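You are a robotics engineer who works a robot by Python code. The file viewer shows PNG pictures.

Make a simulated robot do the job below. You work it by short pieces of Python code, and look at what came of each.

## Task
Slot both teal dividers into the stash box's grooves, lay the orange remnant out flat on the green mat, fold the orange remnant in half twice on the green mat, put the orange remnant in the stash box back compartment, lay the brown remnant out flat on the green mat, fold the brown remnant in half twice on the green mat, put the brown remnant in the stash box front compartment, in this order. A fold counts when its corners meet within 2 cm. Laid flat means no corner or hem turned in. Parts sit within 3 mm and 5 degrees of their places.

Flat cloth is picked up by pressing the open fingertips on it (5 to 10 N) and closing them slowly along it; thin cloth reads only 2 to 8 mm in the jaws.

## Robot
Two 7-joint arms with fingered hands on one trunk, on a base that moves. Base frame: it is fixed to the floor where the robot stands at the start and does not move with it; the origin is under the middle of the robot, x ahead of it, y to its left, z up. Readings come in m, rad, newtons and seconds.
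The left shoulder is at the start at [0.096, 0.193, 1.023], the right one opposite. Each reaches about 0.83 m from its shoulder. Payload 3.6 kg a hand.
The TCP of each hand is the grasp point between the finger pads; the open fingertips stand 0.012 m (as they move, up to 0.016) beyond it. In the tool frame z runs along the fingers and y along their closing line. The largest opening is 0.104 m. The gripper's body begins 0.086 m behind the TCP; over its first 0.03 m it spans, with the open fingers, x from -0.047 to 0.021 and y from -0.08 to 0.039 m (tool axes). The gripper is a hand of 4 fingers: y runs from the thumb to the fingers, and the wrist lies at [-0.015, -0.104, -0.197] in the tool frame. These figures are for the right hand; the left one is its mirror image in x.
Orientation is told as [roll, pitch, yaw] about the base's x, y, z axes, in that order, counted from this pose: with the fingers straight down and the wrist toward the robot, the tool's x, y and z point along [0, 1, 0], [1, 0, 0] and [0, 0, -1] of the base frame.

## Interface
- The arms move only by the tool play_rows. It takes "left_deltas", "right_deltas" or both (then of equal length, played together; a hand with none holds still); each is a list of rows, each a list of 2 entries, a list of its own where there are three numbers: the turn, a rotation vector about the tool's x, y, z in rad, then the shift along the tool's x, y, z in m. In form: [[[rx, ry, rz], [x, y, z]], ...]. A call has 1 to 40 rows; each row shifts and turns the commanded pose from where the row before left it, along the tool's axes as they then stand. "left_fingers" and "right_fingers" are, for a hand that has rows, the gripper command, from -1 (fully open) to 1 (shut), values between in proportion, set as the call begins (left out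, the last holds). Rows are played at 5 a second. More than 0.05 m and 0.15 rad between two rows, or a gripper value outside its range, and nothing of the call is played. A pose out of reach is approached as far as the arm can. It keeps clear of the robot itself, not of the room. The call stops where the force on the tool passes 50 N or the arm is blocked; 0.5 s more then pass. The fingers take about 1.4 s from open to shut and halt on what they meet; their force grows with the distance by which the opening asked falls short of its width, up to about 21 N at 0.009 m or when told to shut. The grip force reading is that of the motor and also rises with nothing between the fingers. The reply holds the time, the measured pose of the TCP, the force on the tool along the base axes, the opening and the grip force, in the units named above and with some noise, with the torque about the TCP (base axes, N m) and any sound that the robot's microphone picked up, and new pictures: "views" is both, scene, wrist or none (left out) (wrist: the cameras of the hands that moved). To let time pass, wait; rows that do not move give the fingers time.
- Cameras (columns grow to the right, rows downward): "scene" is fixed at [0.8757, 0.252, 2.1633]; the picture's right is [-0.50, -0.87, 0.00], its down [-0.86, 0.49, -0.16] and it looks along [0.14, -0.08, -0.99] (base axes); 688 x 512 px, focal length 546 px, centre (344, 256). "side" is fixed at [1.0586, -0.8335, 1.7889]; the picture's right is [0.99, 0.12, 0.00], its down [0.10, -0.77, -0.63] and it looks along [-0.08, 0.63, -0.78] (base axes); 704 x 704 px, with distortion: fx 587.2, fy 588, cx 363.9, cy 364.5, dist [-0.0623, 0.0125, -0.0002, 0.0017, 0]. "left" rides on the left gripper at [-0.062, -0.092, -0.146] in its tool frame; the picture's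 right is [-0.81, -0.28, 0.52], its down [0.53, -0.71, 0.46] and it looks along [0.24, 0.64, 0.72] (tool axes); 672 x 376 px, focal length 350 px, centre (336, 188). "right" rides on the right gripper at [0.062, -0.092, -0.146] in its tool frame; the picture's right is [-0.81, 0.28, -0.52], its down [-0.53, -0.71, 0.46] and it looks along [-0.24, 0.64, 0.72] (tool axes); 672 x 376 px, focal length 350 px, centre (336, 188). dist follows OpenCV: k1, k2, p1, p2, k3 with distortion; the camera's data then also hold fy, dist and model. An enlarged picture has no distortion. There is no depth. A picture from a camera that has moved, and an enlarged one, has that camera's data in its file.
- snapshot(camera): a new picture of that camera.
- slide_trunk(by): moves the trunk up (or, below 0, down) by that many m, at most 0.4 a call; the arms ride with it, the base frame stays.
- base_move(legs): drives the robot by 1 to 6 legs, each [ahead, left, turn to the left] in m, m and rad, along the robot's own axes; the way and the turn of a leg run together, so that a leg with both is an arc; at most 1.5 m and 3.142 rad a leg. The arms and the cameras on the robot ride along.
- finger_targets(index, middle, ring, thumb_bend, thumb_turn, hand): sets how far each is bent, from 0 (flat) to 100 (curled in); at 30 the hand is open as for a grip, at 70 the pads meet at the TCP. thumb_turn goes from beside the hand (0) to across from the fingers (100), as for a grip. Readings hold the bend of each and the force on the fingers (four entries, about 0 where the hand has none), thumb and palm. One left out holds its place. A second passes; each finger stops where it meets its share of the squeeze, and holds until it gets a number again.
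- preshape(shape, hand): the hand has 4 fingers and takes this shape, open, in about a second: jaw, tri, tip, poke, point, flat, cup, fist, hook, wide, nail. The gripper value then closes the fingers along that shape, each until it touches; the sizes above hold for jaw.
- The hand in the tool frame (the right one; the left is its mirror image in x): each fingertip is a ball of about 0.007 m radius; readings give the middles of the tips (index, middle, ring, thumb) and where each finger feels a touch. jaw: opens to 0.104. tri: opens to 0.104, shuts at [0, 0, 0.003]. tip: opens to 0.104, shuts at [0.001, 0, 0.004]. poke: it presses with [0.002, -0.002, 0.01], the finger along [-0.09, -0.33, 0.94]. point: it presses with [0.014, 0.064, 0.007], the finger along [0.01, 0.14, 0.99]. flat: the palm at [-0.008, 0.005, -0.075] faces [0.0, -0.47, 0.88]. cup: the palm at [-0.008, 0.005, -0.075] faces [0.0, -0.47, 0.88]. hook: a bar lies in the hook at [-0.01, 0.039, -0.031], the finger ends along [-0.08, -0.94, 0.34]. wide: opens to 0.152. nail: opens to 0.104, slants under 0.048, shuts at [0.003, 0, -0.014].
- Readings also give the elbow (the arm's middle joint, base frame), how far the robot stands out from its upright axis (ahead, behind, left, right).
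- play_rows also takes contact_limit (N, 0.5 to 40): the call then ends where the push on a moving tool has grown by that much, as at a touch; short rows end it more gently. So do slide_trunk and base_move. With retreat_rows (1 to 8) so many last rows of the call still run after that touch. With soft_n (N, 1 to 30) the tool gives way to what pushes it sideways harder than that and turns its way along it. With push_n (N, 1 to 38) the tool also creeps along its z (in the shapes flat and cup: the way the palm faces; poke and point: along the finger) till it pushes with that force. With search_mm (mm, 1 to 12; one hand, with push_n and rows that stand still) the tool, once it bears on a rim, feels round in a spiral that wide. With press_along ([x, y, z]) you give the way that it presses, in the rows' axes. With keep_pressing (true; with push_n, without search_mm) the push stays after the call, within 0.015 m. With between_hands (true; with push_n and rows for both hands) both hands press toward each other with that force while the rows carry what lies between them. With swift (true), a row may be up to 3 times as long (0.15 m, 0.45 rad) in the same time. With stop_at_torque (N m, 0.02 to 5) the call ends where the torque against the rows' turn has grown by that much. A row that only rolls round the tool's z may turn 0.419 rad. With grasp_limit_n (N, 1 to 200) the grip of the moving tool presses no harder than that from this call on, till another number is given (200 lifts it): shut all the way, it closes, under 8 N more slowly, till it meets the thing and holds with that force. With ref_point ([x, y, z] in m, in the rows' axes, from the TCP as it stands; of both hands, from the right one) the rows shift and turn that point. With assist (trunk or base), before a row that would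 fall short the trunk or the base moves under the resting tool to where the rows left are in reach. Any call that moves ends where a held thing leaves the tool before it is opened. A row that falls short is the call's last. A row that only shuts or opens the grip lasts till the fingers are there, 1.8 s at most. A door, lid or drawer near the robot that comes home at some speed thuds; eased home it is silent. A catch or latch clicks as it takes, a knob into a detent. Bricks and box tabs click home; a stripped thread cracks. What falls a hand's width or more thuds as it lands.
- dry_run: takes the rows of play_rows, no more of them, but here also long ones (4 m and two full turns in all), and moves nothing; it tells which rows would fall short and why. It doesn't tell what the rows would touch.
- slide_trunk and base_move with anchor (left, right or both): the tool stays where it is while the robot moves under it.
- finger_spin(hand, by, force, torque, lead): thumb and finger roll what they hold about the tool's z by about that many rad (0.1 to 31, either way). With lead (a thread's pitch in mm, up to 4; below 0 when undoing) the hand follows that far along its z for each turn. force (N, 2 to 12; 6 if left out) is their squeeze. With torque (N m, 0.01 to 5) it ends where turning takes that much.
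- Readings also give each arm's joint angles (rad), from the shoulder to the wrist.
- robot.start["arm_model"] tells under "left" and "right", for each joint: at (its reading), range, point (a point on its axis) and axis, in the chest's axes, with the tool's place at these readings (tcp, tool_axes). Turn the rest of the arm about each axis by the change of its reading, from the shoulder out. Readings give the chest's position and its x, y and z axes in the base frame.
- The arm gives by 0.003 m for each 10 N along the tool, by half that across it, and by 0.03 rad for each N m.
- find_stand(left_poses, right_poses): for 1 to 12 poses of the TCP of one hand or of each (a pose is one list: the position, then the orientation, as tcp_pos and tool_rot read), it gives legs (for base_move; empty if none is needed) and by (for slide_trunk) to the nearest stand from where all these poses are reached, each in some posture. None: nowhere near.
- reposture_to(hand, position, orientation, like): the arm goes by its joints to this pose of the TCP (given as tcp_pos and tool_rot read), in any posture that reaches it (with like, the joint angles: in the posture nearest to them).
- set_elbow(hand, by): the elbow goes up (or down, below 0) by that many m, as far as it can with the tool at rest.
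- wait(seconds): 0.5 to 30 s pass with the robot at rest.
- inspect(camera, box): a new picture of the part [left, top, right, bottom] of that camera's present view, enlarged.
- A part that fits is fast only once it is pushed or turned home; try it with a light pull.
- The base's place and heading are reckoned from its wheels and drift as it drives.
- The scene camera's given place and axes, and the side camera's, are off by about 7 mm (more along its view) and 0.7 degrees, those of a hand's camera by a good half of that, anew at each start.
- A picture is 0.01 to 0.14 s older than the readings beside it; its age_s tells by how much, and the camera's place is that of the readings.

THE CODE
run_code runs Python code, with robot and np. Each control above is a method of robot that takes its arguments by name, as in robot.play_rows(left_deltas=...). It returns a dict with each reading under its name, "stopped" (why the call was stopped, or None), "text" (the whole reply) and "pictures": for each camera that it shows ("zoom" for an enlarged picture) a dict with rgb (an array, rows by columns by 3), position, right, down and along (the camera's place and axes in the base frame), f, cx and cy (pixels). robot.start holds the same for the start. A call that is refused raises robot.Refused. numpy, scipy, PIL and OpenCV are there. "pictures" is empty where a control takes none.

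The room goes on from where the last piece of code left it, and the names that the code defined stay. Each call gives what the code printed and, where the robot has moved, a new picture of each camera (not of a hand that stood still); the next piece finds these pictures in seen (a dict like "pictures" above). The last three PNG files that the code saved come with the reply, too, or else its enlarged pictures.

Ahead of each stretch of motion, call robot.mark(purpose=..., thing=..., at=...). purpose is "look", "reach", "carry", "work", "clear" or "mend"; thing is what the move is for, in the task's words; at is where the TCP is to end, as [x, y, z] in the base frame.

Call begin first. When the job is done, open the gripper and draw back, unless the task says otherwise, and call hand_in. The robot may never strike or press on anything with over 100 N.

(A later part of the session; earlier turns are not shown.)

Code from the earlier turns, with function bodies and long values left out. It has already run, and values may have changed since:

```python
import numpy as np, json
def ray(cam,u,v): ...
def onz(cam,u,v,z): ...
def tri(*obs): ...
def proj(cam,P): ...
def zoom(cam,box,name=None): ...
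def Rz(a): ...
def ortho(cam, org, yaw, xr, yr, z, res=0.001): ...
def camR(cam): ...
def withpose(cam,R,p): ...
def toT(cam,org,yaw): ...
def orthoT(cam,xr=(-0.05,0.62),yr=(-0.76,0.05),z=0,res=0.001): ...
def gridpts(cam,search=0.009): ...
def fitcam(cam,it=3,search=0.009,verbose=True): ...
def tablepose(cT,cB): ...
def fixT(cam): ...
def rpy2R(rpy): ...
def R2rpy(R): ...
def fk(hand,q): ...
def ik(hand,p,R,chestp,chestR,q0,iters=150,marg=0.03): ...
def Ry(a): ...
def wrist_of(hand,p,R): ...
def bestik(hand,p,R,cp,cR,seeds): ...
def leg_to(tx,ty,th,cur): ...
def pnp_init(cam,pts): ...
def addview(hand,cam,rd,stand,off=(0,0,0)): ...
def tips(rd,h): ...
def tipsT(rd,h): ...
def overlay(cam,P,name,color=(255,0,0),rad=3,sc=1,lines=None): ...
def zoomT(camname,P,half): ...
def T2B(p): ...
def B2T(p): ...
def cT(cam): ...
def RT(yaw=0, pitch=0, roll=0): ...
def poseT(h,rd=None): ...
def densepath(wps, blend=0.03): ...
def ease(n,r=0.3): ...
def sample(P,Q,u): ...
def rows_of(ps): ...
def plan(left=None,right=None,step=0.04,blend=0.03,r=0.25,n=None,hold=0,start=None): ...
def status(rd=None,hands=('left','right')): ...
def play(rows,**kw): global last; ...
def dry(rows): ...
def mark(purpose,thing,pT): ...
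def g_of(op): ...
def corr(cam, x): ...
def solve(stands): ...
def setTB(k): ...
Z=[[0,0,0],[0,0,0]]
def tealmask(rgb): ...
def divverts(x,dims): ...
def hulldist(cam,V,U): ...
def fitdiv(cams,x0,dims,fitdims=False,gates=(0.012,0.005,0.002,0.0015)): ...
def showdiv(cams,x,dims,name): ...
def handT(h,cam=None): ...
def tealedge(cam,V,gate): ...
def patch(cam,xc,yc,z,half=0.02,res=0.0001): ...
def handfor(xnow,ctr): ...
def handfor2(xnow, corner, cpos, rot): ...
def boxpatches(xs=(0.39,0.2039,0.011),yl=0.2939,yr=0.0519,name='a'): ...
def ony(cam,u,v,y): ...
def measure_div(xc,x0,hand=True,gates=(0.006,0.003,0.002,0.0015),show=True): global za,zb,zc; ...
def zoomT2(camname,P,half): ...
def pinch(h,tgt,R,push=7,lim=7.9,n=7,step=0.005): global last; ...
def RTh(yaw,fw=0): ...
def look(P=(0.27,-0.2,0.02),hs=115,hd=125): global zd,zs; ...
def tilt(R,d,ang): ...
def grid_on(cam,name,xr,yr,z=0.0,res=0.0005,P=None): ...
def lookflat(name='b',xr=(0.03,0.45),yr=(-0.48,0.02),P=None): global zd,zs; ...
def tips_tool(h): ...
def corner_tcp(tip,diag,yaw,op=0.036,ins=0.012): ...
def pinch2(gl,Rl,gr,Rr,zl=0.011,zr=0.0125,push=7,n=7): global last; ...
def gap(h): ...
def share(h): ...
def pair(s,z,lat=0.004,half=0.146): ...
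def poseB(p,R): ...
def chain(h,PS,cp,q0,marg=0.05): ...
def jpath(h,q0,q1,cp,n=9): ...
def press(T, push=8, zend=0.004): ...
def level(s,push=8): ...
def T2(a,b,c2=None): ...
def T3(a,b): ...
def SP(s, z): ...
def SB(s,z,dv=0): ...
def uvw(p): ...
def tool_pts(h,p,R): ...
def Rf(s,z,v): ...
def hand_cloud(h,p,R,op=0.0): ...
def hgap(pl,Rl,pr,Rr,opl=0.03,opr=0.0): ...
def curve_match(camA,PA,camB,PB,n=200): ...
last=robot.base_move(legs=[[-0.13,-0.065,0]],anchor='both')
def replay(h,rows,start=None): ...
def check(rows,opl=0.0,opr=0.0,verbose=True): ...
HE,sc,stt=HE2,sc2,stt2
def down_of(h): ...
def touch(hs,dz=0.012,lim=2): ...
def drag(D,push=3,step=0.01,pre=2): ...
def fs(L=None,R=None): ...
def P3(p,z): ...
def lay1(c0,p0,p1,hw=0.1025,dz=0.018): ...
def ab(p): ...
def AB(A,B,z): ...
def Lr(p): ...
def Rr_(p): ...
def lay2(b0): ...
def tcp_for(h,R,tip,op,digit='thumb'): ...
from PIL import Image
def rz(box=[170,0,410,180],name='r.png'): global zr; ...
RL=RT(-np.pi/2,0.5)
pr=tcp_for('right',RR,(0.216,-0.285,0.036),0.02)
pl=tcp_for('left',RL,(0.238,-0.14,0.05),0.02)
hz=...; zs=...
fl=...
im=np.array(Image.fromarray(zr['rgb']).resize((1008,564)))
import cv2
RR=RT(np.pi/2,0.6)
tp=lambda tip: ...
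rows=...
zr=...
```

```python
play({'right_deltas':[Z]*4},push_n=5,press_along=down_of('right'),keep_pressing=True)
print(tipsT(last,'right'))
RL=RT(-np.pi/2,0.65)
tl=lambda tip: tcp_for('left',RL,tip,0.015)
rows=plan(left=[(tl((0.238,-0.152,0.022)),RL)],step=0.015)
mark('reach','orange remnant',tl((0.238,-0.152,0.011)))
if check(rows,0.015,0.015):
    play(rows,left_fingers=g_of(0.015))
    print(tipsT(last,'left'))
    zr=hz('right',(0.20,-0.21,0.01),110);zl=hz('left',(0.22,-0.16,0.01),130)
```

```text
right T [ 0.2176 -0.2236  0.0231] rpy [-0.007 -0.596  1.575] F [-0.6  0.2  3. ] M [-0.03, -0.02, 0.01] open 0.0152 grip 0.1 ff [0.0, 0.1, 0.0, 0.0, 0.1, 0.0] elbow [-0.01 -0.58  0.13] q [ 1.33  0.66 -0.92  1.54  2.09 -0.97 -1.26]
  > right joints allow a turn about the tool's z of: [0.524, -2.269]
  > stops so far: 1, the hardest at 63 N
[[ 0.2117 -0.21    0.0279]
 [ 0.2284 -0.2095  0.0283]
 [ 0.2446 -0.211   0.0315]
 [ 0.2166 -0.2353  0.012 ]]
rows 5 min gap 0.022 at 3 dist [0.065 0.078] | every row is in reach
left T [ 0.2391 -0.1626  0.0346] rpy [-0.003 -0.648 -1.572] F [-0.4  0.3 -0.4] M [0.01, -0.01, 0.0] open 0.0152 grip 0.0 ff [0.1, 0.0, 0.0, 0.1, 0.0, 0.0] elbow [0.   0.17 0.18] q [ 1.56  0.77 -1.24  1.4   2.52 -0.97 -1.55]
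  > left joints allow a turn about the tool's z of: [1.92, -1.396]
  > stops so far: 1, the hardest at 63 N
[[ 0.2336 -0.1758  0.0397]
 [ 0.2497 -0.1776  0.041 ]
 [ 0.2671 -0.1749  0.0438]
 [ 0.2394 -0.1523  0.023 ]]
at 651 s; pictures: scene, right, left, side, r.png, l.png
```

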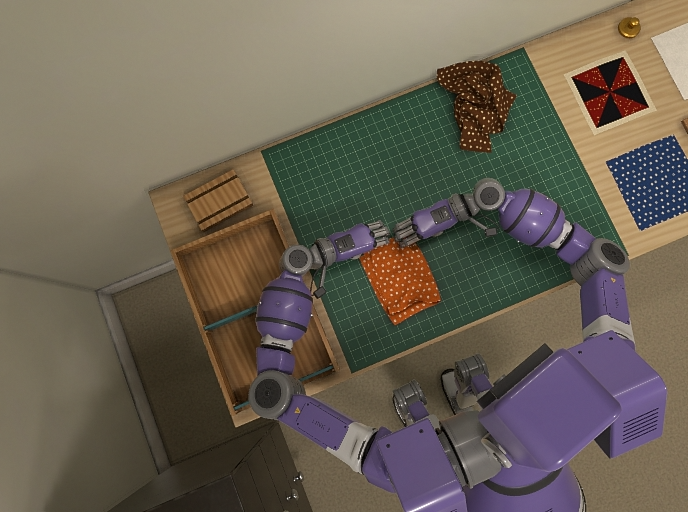

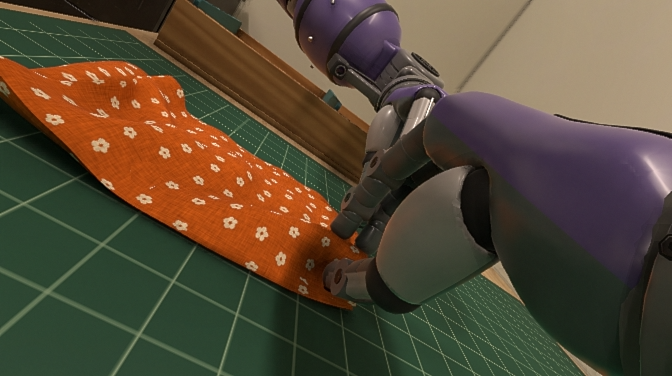

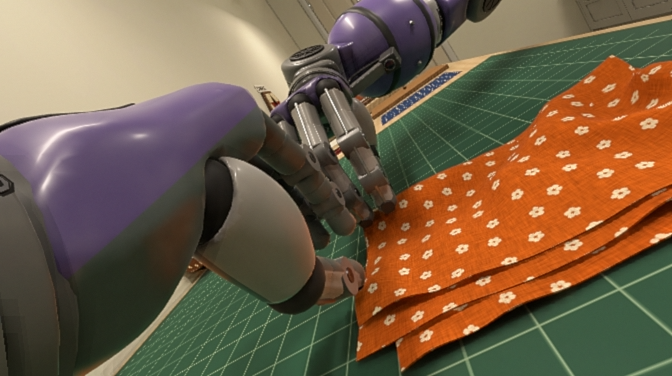

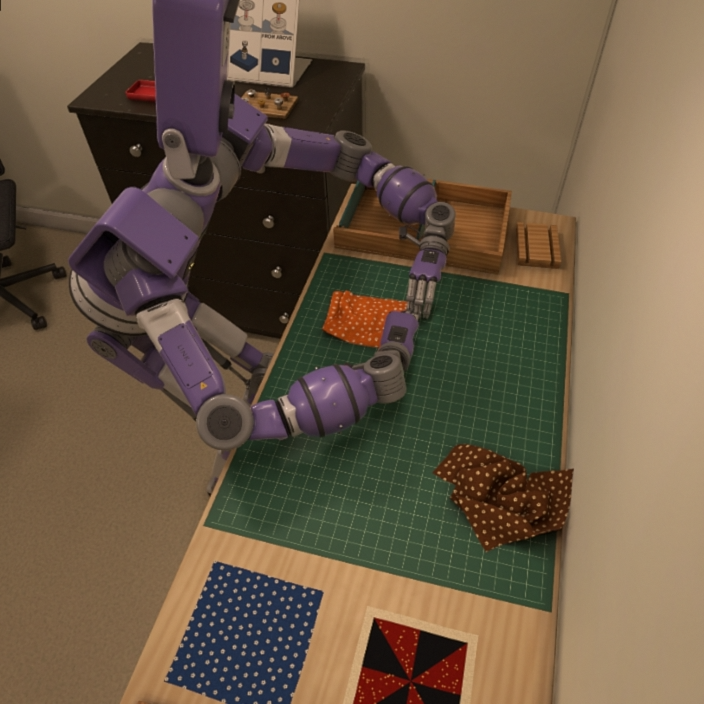

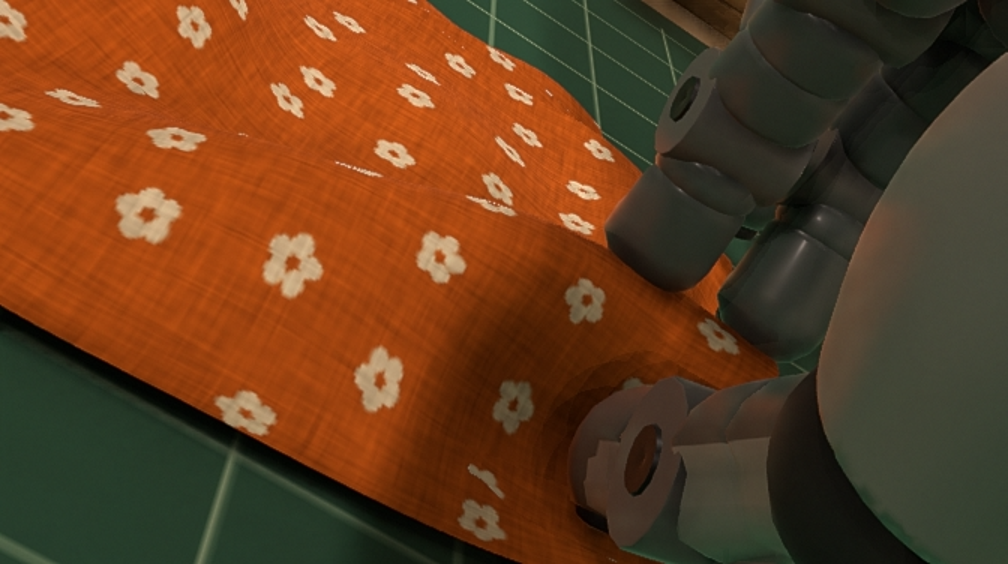

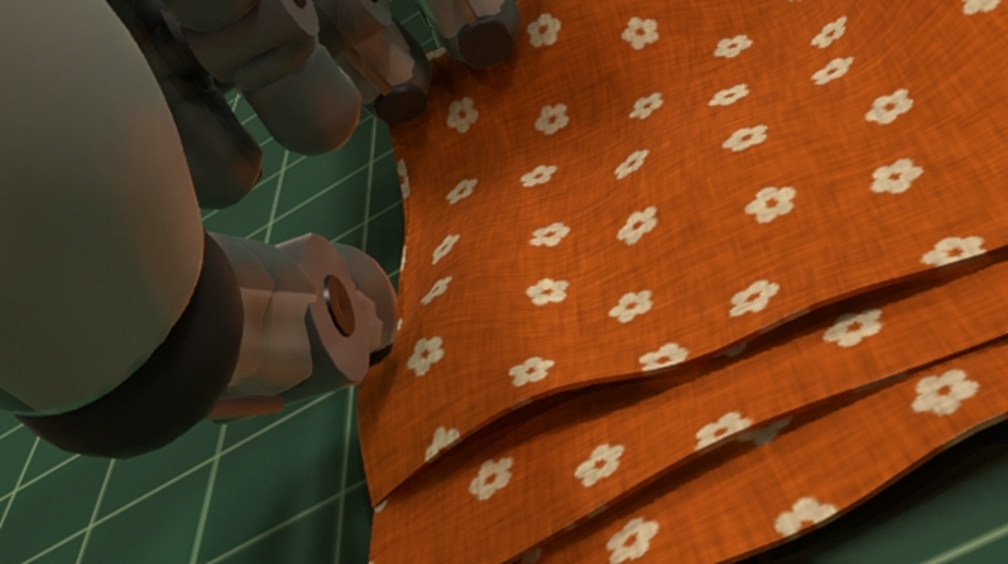

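```python
mark('work','orange remnant',tl((0.237,-0.134,0.01)))
play(plan(left=[(tl((0.2365,-0.153,0.006)),RL)],step=0.005,r=0),contact_limit=1.5)
print(tipsT(last,'left')[3]);status()
drag({'left':(0.0,0.018)},push=2,step=0.005,pre=1)
status();print(tipsT(last,'left')[3],tipsT(last,'right')[3])
zr=hz('right',(0.20,-0.21,0.01),110);zl=hz('left',(0.22,-0.145,0.01),130)
```

```text
STOPPED: stopped in row 4 (left hand): the force on the tool changed by as much as was asked; the commanded pose now lies on the row's line, as far along as the tool got
left T [ 0.2372 -0.1631  0.0214] rpy [-0.001 -0.648 -1.572] F [ 0.5 -0.1  1.2] M [0.01, 0.0, 0.0] open 0.015 grip 0.0 ff [0.0, 0.0, 0.1, 0.0, 0.0, 0.0] elbow [0.   0.17 0.17] q [ 1.51  0.75 -1.19  1.38  2.48 -0.98 -1.55]
  > left joints allow a turn about the tool's z of: [1.92, -0.873]
  > stops so far: 1, the hardest at 63 N
  > stopped in row 4 (left hand): the force on the tool changed by as much as was asked; the commanded pose now lies on the row's line, as far along as the tool got
[ 0.2371 -0.1538  0.0099]
STOPPED: stopped in row 4 (left hand): the force on the tool changed by as much as was asked; the commanded pose now lies on the row's line, as far along as the tool got
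left T [ 0.2372 -0.1631  0.0214] rpy [-0.001 -0.648 -1.572] F [ 0.5 -0.1  1.2] M [0.01, 0.0, 0.0] open 0.015 grip 0.0 ff [0.0, 0.0, 0.1, 0.0, 0.0, 0.0] elbow [0.   0.17 0.17] q [ 1.51  0.75 -1.19  1.38  2.48 -0.98 -1.55]
right T [ 0.2175 -0.225   0.0225] rpy [-0.009 -0.597  1.575] F [0.6 0.6 5.5] M [-0.02, 0.03, 0.02] open 0.0166 grip 0.1 ff [0.0, 0.0, 0.0, 0.1, 0.0, 0.1] elbow [-0.01 -0.58  0.13] q [ 1.33  0.66 -0.92  1.54  2.09 -0.97 -1.26]
  > left joints allow a turn about the tool's z of: [1.92, -0.873]
  > stops so far: 1, the hardest at 63 N
  > stopped in row 4 (left hand): the force on the tool changed by as much as was asked; the commanded pose now lies on the row's line, as far along as the tool got
left T [ 0.238  -0.1457  0.0206] rpy [-0.001 -0.649 -1.572] F [-0.5 -0.9  2.5] M [0.01, 0.0, -0.01] open 0.0151 grip 0.1 ff [0.0, 0.0, 0.0, 0.0, 0.1, 0.1] elbow [-0.01  0.18  0.17] q [ 1.5   0.77 -1.17  1.36  2.49 -1.03 -1.57]
  > left joints allow a turn about the tool's z of: [1.92, -0.873]
  > stops so far: 1, the hardest at 63 N
left T [ 0.238  -0.1457  0.0206] rpy [-0.001 -0.649 -1.572] F [-0.5 -0.9  2.5] M [0.01, 0.0, -0.01] open 0.0151 grip 0.1 ff [0.0, 0.0, 0.0, 0.0, 0.1, 0.1] elbow [-0.01  0.18  0.17] q [ 1.5   0.77 -1.17  1.36  2.49 -1.03 -1.57]
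right T [ 0.2179 -0.2244  0.0228] rpy [-0.009 -0.597  1.575] F [0.5 0.6 5.1] M [-0.05, -0.04, -0.01] open 0.0153 grip 0.0 ff [0.1, 0.1, 0.0, 0.0, 0.0, 0.1] elbow [-0.01 -0.58  0.13] q [ 1.33  0.66 -0.92  1.54  2.09 -0.97 -1.26]
  > left joints allow a turn about the tool's z of: [1.92, -0.873]
  > stops so far: 1, the hardest at 63 N
[ 0.2378 -0.1353  0.0088] [ 0.218  -0.2359  0.011 ]
at 655 s; pictures: scene, left, side, r.png, l.png
```

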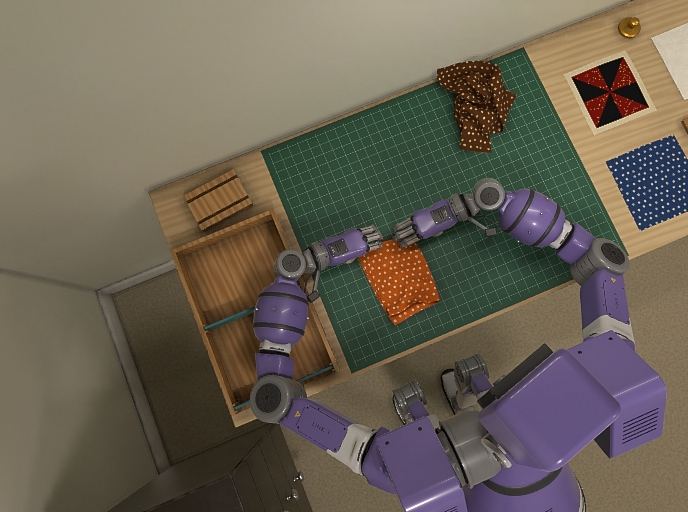

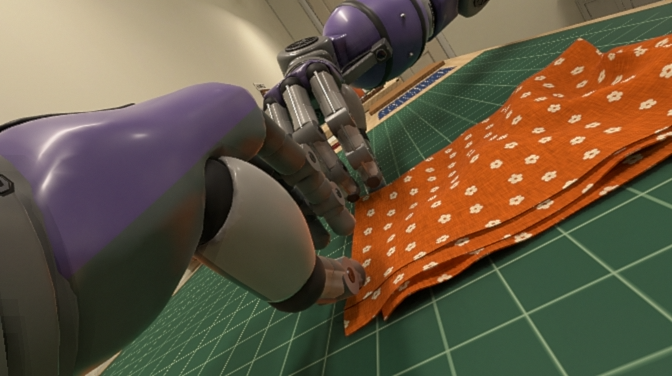

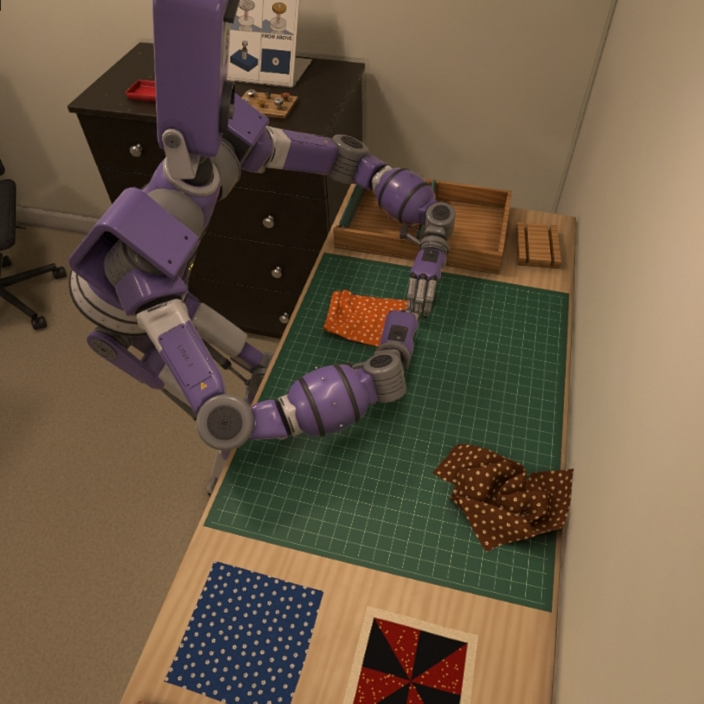

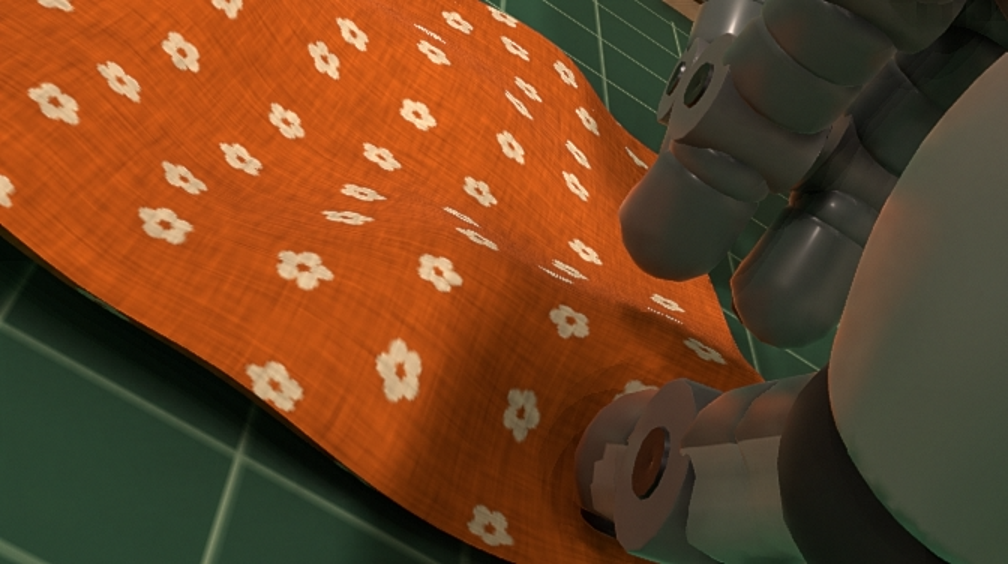

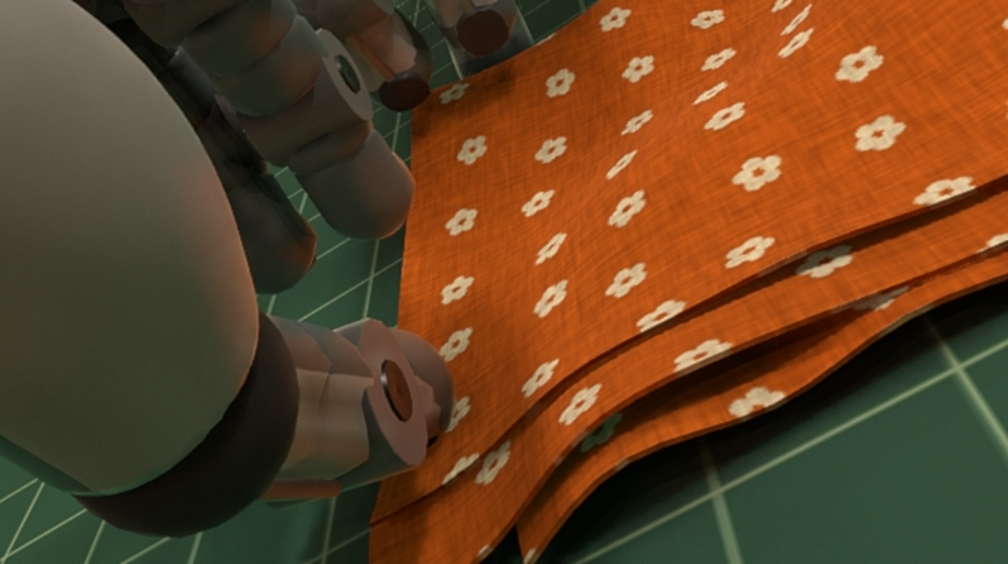

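```python
zl=hz('left',(0.235,-0.11,0.005),70)
zs=zoomT('scene',np.array([0.2,-0.13,0.0]),42);Image.fromarray(zs['rgb']).save('b.png')
```

```text
at 655 s; pictures: l.png, b.png
```

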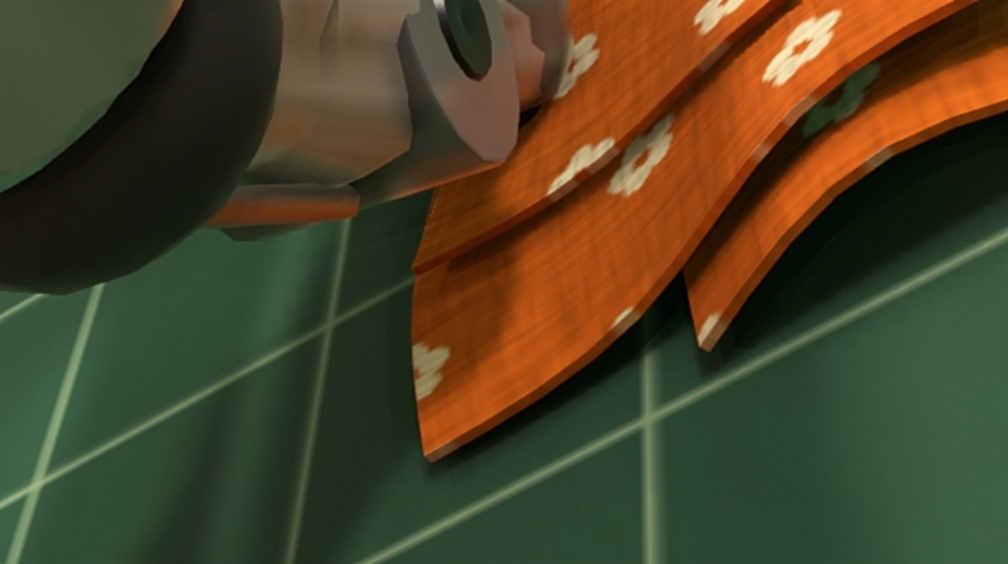

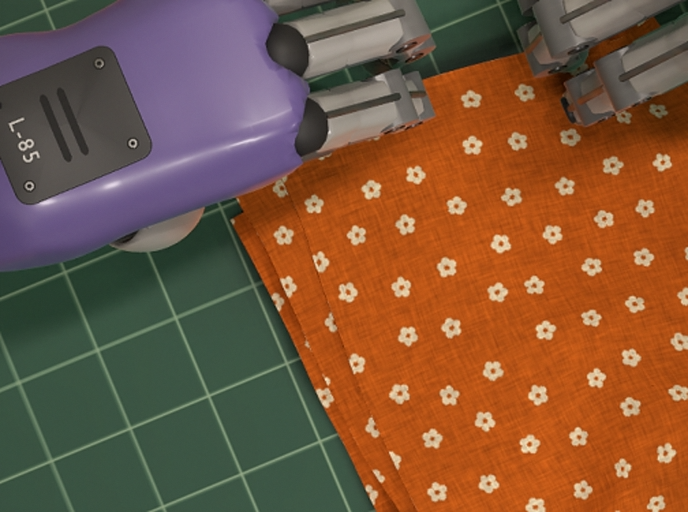

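```python
for nm,uv,zz in[('B',(414,270),0.005),('IR',(429,459),0.002),('IL',(706,350),0.002),('grid',(650,417),0),('grid2',(329,324),0)]:
    print(nm,np.round(onz(zl,uv[0]*2/3,uv[1]*2/3,zz),4))
```

```text
B [ 0.2425 -0.1168  0.005 ]
IR [ 0.2422 -0.1029  0.002 ]
IL [ 0.2236 -0.1     0.002 ]
grid [ 0.2285 -0.0999  0.    ]
grid2 [ 0.2538 -0.1249  0.    ]
at 655 s; pictures: none, as the robot has not moved
```

```python
zl=hz('left',(0.19,-0.11,0.005),100)
a=np.array(Image.fromarray(zl['rgb']).resize((1008,564))).astype(float)/255
Image.fromarray((np.clip(a**0.5*1.1,0,1)*255).astype(np.uint8)).save('l.png')
zr=hz('right',(0.21,-0.25,0.005),70)
a=np.array(Image.fromarray(zr['rgb']).resize((1008,564))).astype(float)/255
Image.fromarray((np.clip(a**0.6*1.1,0,1)*255).astype(np.uint8)).save('r.png')
```

```text
at 655 s; pictures: l.png, r.png
```

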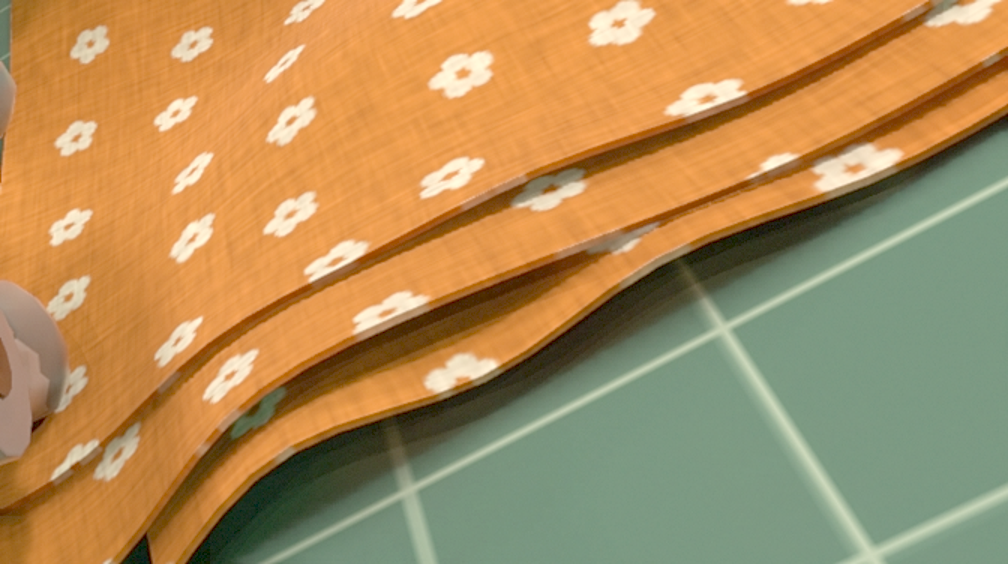

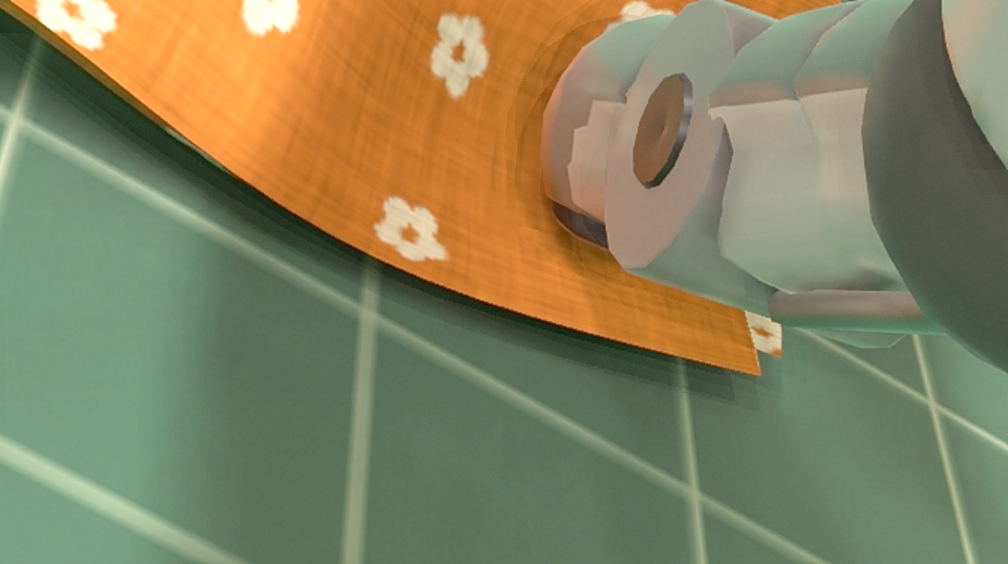

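```python
for nm,uv in[('outer tip',(761,375)),('inner',(782,357)),('grid',(694,495)),('grid2',(368,315)),('edge',(400,268)),('edge2',(150,118))]:
    print(nm,[np.round(onz(zr,uv[0]*2/3,uv[1]*2/3,zz),4) for zz in (0,0.004,0.008)])
zs=zoomT('scene',np.array([0.22,-0.24,0.0]),30);Image.fromarray(zs['rgb']).save('b.png')
```

```text
outer tip [array([ 0.2358, -0.236 ,  0.    ]), array([ 0.2319, -0.2427,  0.004 ]), array([ 0.2281, -0.2494,  0.008 ])]
inner [array([ 0.2382, -0.2324,  0.    ]), array([ 0.2342, -0.2393,  0.004 ]), array([ 0.2302, -0.2462,  0.008 ])]
grid [array([ 0.2282, -0.2527,  0.    ]), array([ 0.2247, -0.2587,  0.004 ]), array([ 0.2211, -0.2647,  0.008 ])]
grid2 [array([ 0.2028, -0.2527,  0.    ]), array([ 0.2004, -0.2586,  0.004 ]), array([ 0.198 , -0.2646,  0.008 ])]
edge [array([ 0.205 , -0.2464,  0.    ]), array([ 0.2025, -0.2527,  0.004 ]), array([ 0.2   , -0.2589,  0.008 ])]
edge2 [array([ 0.1858, -0.2454,  0.    ]), array([ 0.1842, -0.2517,  0.004 ]), array([ 0.1826, -0.258 ,  0.008 ])]
at 655 s; pictures: b.png
```

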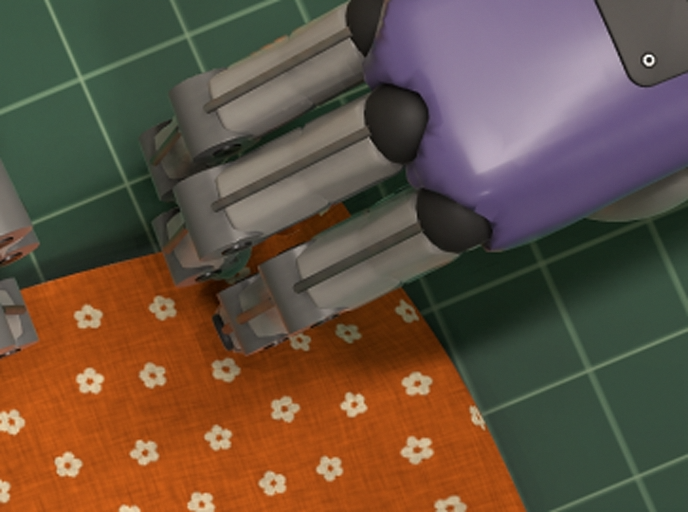

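```python
mark('clear','orange remnant',(0.33,-0.10,0.035))
pl,Rl=poseT('left');pr,Rr=poseT('right')
RL2=RT(-1.7,0.7)
rows=plan(left=[(pl+[0,0,0.03],Rl),((0.29,-0.12,0.05),RT(-1.62,0.68)),((0.335,-0.11,0.036),RL2)],right=[(pr+[0,0,0.03],Rr),((0.19,-0.27,0.075),RT(1.3,0.45)),((0.14,-0.30,0.09),RT(0.9,0.25))],step=0.03,blend=0.02)
if check(rows,0.015,0.015):
    play(rows)
    zl=hz('left',(0.225,-0.13,0.005),90)
    lookflat('b',xr=(0.02,0.30),yr=(-0.30,-0.05))
```

```text
rows 12 min gap 0.036 at 0 dist [0.082 0.277] | left hand would fall short: row 11, 12 (row 11: the arm is stretched; short by 0.011 m and 0.017 rad; the last pose is in reach with the trunk moved by -0.05 m; with assist the robot looks for a place from which the rows are in reach)
left fingertips at the last pose, as now bent (base frame): [[1.141, 0.087, 0.862], [1.157, 0.082, 0.863], [1.174, 0.081, 0.866], [1.152, 0.108, 0.844]]
right fingertips at the last pose, as now bent (base frame): [[0.939, -0.051, 0.908], [0.951, -0.063, 0.908], [0.963, -0.074, 0.912], [0.923, -0.076, 0.902]]
at 655 s; pictures: scene, side
```

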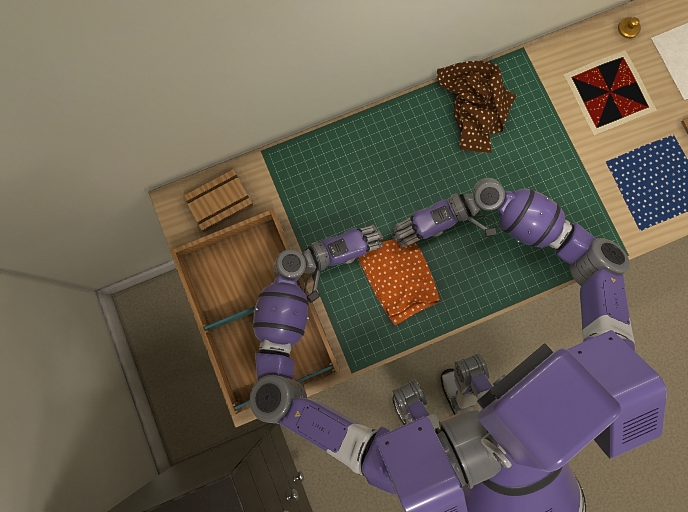

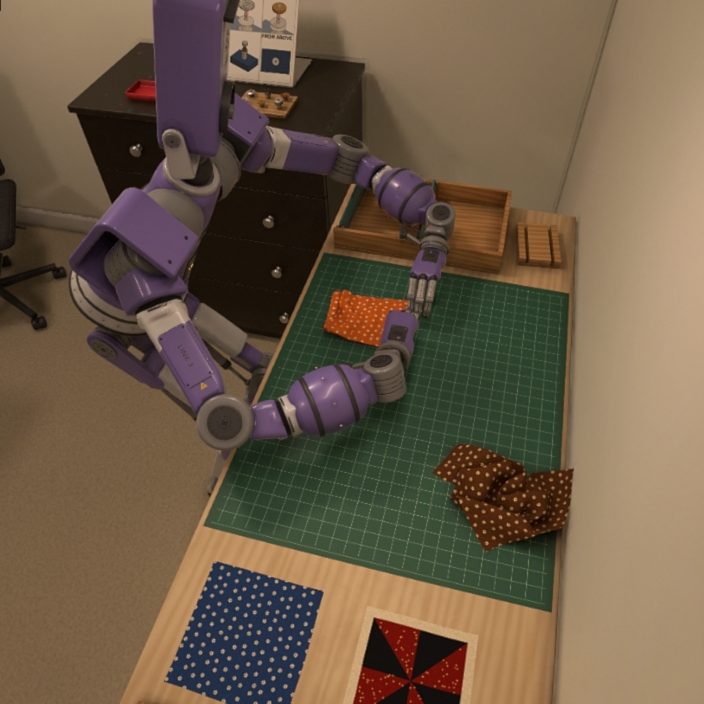

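```python
mark('clear','orange remnant',(0.305,-0.11,0.036))
RL2=RT(-1.65,0.68)
rows=plan(left=[(pl+[0,0,0.03],Rl),((0.28,-0.12,0.05),RT(-1.6,0.66)),((0.31,-0.11,0.036),RL2)],right=[(pr+[0,0,0.03],Rr),((0.19,-0.27,0.075),RT(1.3,0.45)),((0.14,-0.30,0.09),RT(0.9,0.25))],step=0.03,blend=0.02)
if check(rows,0.015,0.015):
    play(rows)
    zl=hz('left',(0.225,-0.13,0.005),90)
    lookflat('b',xr=(0.02,0.30),yr=(-0.30,-0.05))
```

```text
rows 12 min gap 0.036 at 0 dist [0.082 0.26 ] | every row is in reach
left T [ 0.3088 -0.108   0.037 ] rpy [ 0.007 -0.685 -1.652] F [-0.3  0.1  0.6] M [0.0, 0.02, -0.03] open 0.0151 grip 0.0 ff [0.1, 0.0, 0.0, 0.0, 0.1, 0.0] elbow [0.06 0.1  0.19] q [ 1.67  0.48 -1.11  0.65  2.48 -1.5  -1.74]
right T [ 0.1388 -0.299   0.0893] rpy [ 0.001 -0.251  0.898] F [-0.9  1.  -1. ] M [-0.01, 0.03, -0.04] open 0.015 grip 0.1 ff [0.0, 0.1, 0.0, 0.1, 0.0, 0.1] elbow [-0.08 -0.68  0.22] q [ 1.46  1.14 -1.03  2.41  1.05 -0.86  0.38]
  > left joints allow a turn about the tool's z of: [0.175, -1.222]
  > right joints allow a turn about the tool's z of: [0.349, -3.665]
  > stops so far: 1, the hardest at 63 N
at 658 s; pictures: scene, right, left, side, l.png, b.png, a.png
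```

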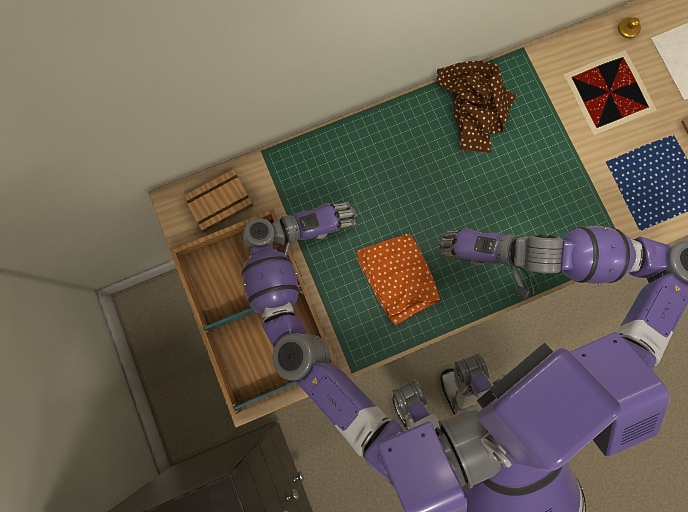

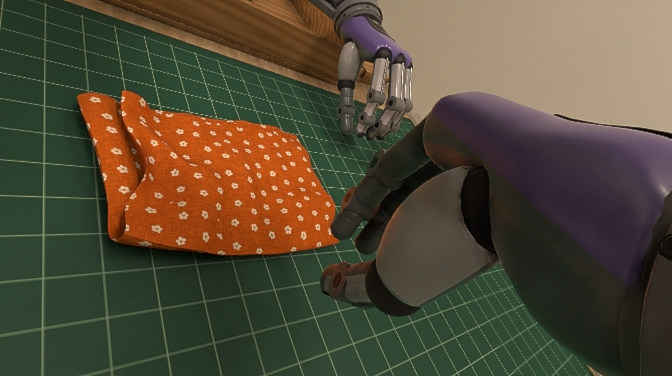

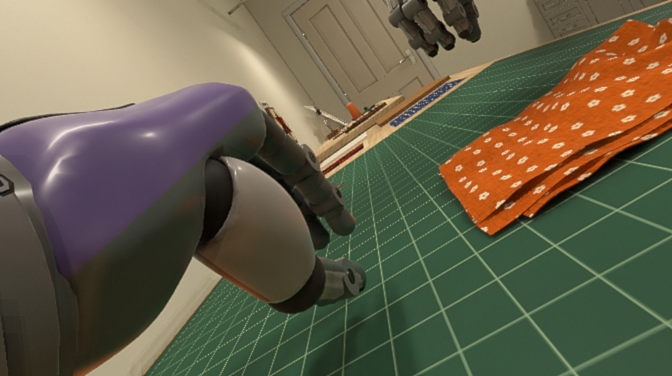

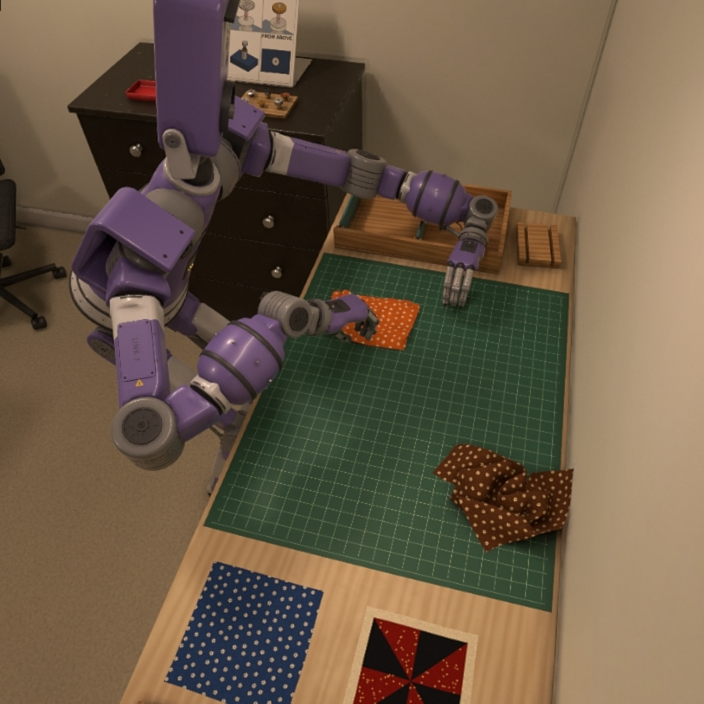

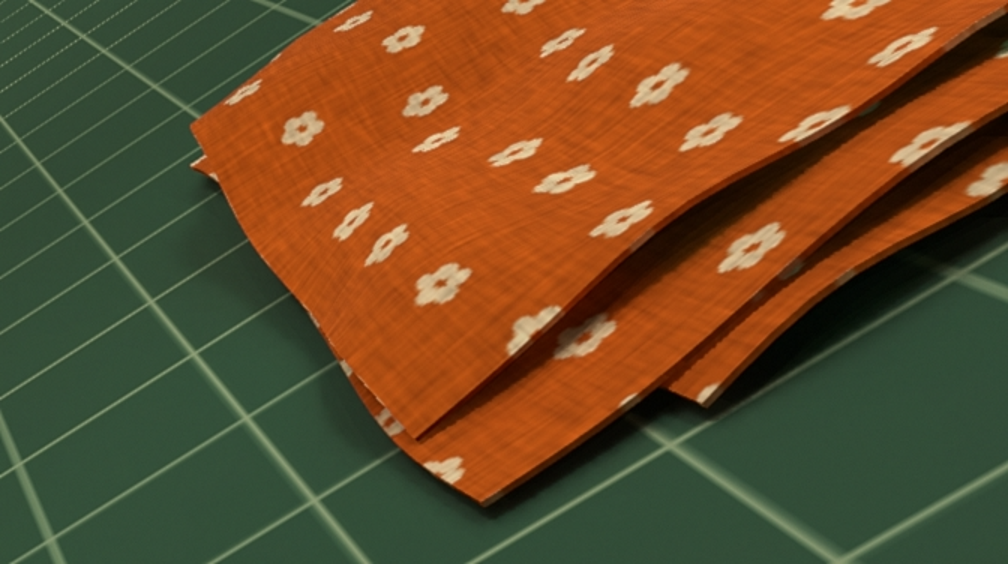

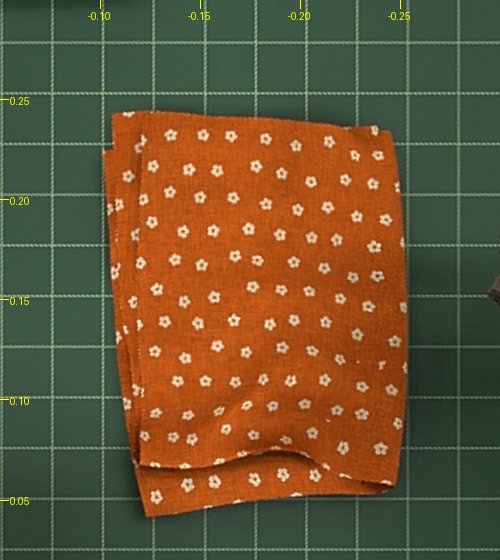

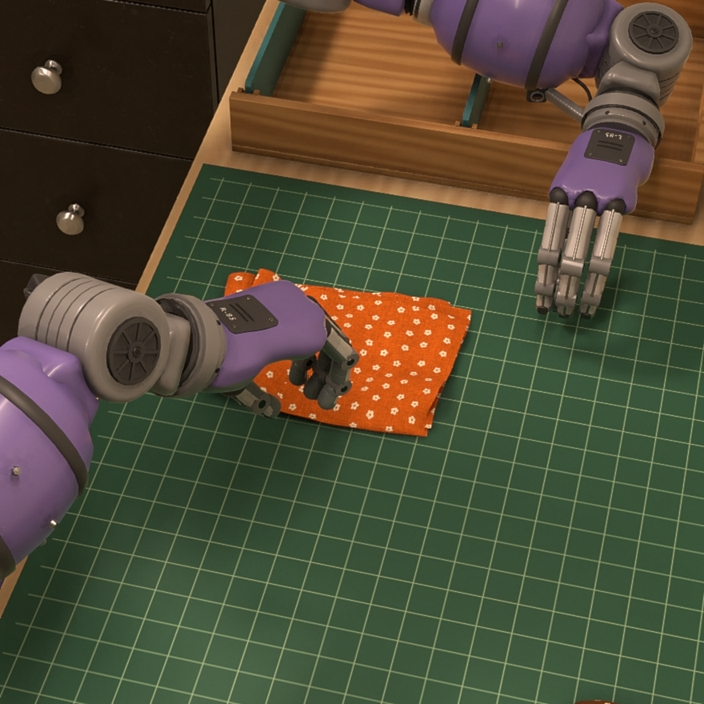

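```python
Rs=RT(0.08,0.042)
g=np.array([0.0715,-0.181])
rows=plan(right=[((0.10,-0.22,0.075),RT(0.35,0.1)),((g[0],g[1],0.042),Rs)],left=[((0.33,-0.06,0.10),RT(-1.3,0.5))],step=0.03)
print(fs([ ( (0.30,-0.02,0.15),RT(-1.0,0.4)) ],[((g[0],g[1],0.01),Rs),((0.095,-0.18,0.18),Rs),((0.20,-0.36,0.16),RT(1.57,0)),((0.20,-0.17,0.022),RT(1.57,-0.3))]))
check(rows,0.015,0.055)
```

```text
([], 0.0, 'legs: []\nby: 0.0')
rows 12 min gap 0.178 at 4 dist [0.259 0.291] | right hand would fall short: row 4, 5, 6, 7, 8, 9, 10, 11 (row 4: joint 4 at its end (1 is at the shoulder); short by 0.004 m and 0.035 rad; another posture of the arm reaches the last pose; with assist the robot looks for a place from which the rows are in reach)
left fingertips at the last pose, as now bent (base frame): [[1.149, 0.131, 0.922], [1.165, 0.133, 0.923], [1.182, 0.137, 0.926], [1.151, 0.159, 0.909]]
right fingertips at the last pose, as now bent (base frame): [[0.895, 0.065, 0.858], [0.894, 0.048, 0.858], [0.896, 0.032, 0.861], [0.865, 0.06, 0.858]]
at 658 s; pictures: scene, side
```

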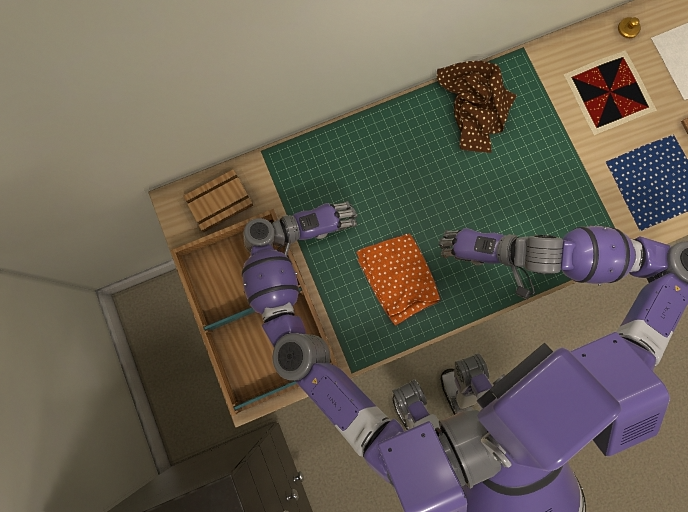

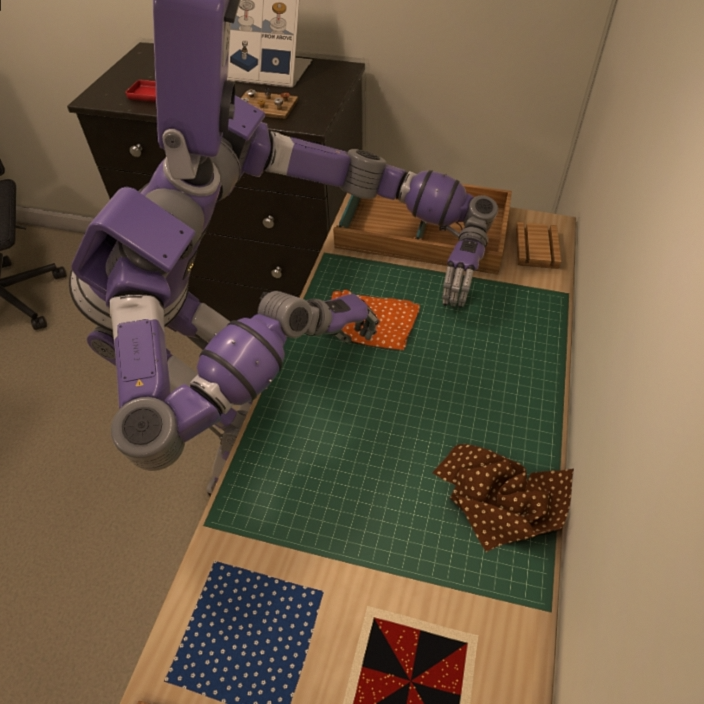

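```python
mark('reach','orange remnant',(g[0],g[1],0.042))
ok=False
for via in([((0.15,-0.22,0.085),RT(0.45,0.1)),((0.10,-0.185,0.065),RT(0.15,0.04))],[((0.17,-0.22,0.085),RT(0.4,0.05)),((0.12,-0.18,0.06),RT(0.08,0.04))]):
    rows=plan(right=via+[((g[0],g[1],0.042),Rs)],left=[((0.30,-0.06,0.07),RT(-1.6,0.58)),((0.30,-0.025,0.075),RT(-1.57,0.5))],step=0.03)
    if check(rows,0.015,0.055): ok=True;break
if ok:
    play(rows,right_fingers=g_of(0.055))
    print(tipsT(last,'right'))
    zl=hz('left',(0.08,-0.17,0.015),70);zr=hz('right',(0.08,-0.18,0.02),130)
```

```text
rows 13 min gap 0.133 at 6 dist [0.221 0.279] | every row is in reach
left T [ 0.2995 -0.0257  0.0743] rpy [ 0.004 -0.497 -1.574] F [0.1 0.5 0.2] M [-0.03, 0.03, 0.02] open 0.0151 grip 0.0 ff [0.0, 0.1, 0.0, 0.0, 0.0, 0.0] elbow [0.03 0.16 0.22] q [ 1.73  0.73 -1.11  0.92  2.37 -1.45 -1.55]
right T [ 0.0728 -0.1834  0.0416] rpy [-0.002 -0.038  0.087] F [-0.4 -0.8  0.5] M [0.01, -0.03, 0.0] open 0.0531 grip 0.1 ff [0.1, 0.0, 0.0, 0.1, 0.1, 0.0] elbow [ 0.08 -0.47  0.18] q [ 1.72  0.29 -1.54  2.41  0.55 -2.01  1.76]
  > left joints allow a turn about the tool's z of: [0.524, -1.222]
  > right joints allow a turn about the tool's z of: [0.873, -4.887]
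  > stops so far: 1, the hardest at 63 N
[[ 0.1063 -0.1744  0.0381]
 [ 0.1087 -0.1911  0.0388]
 [ 0.1101 -0.207   0.0415]
 [ 0.0379 -0.1863  0.0378]]
at 661 s; pictures: scene, right, left, side, l.png, r.png
```

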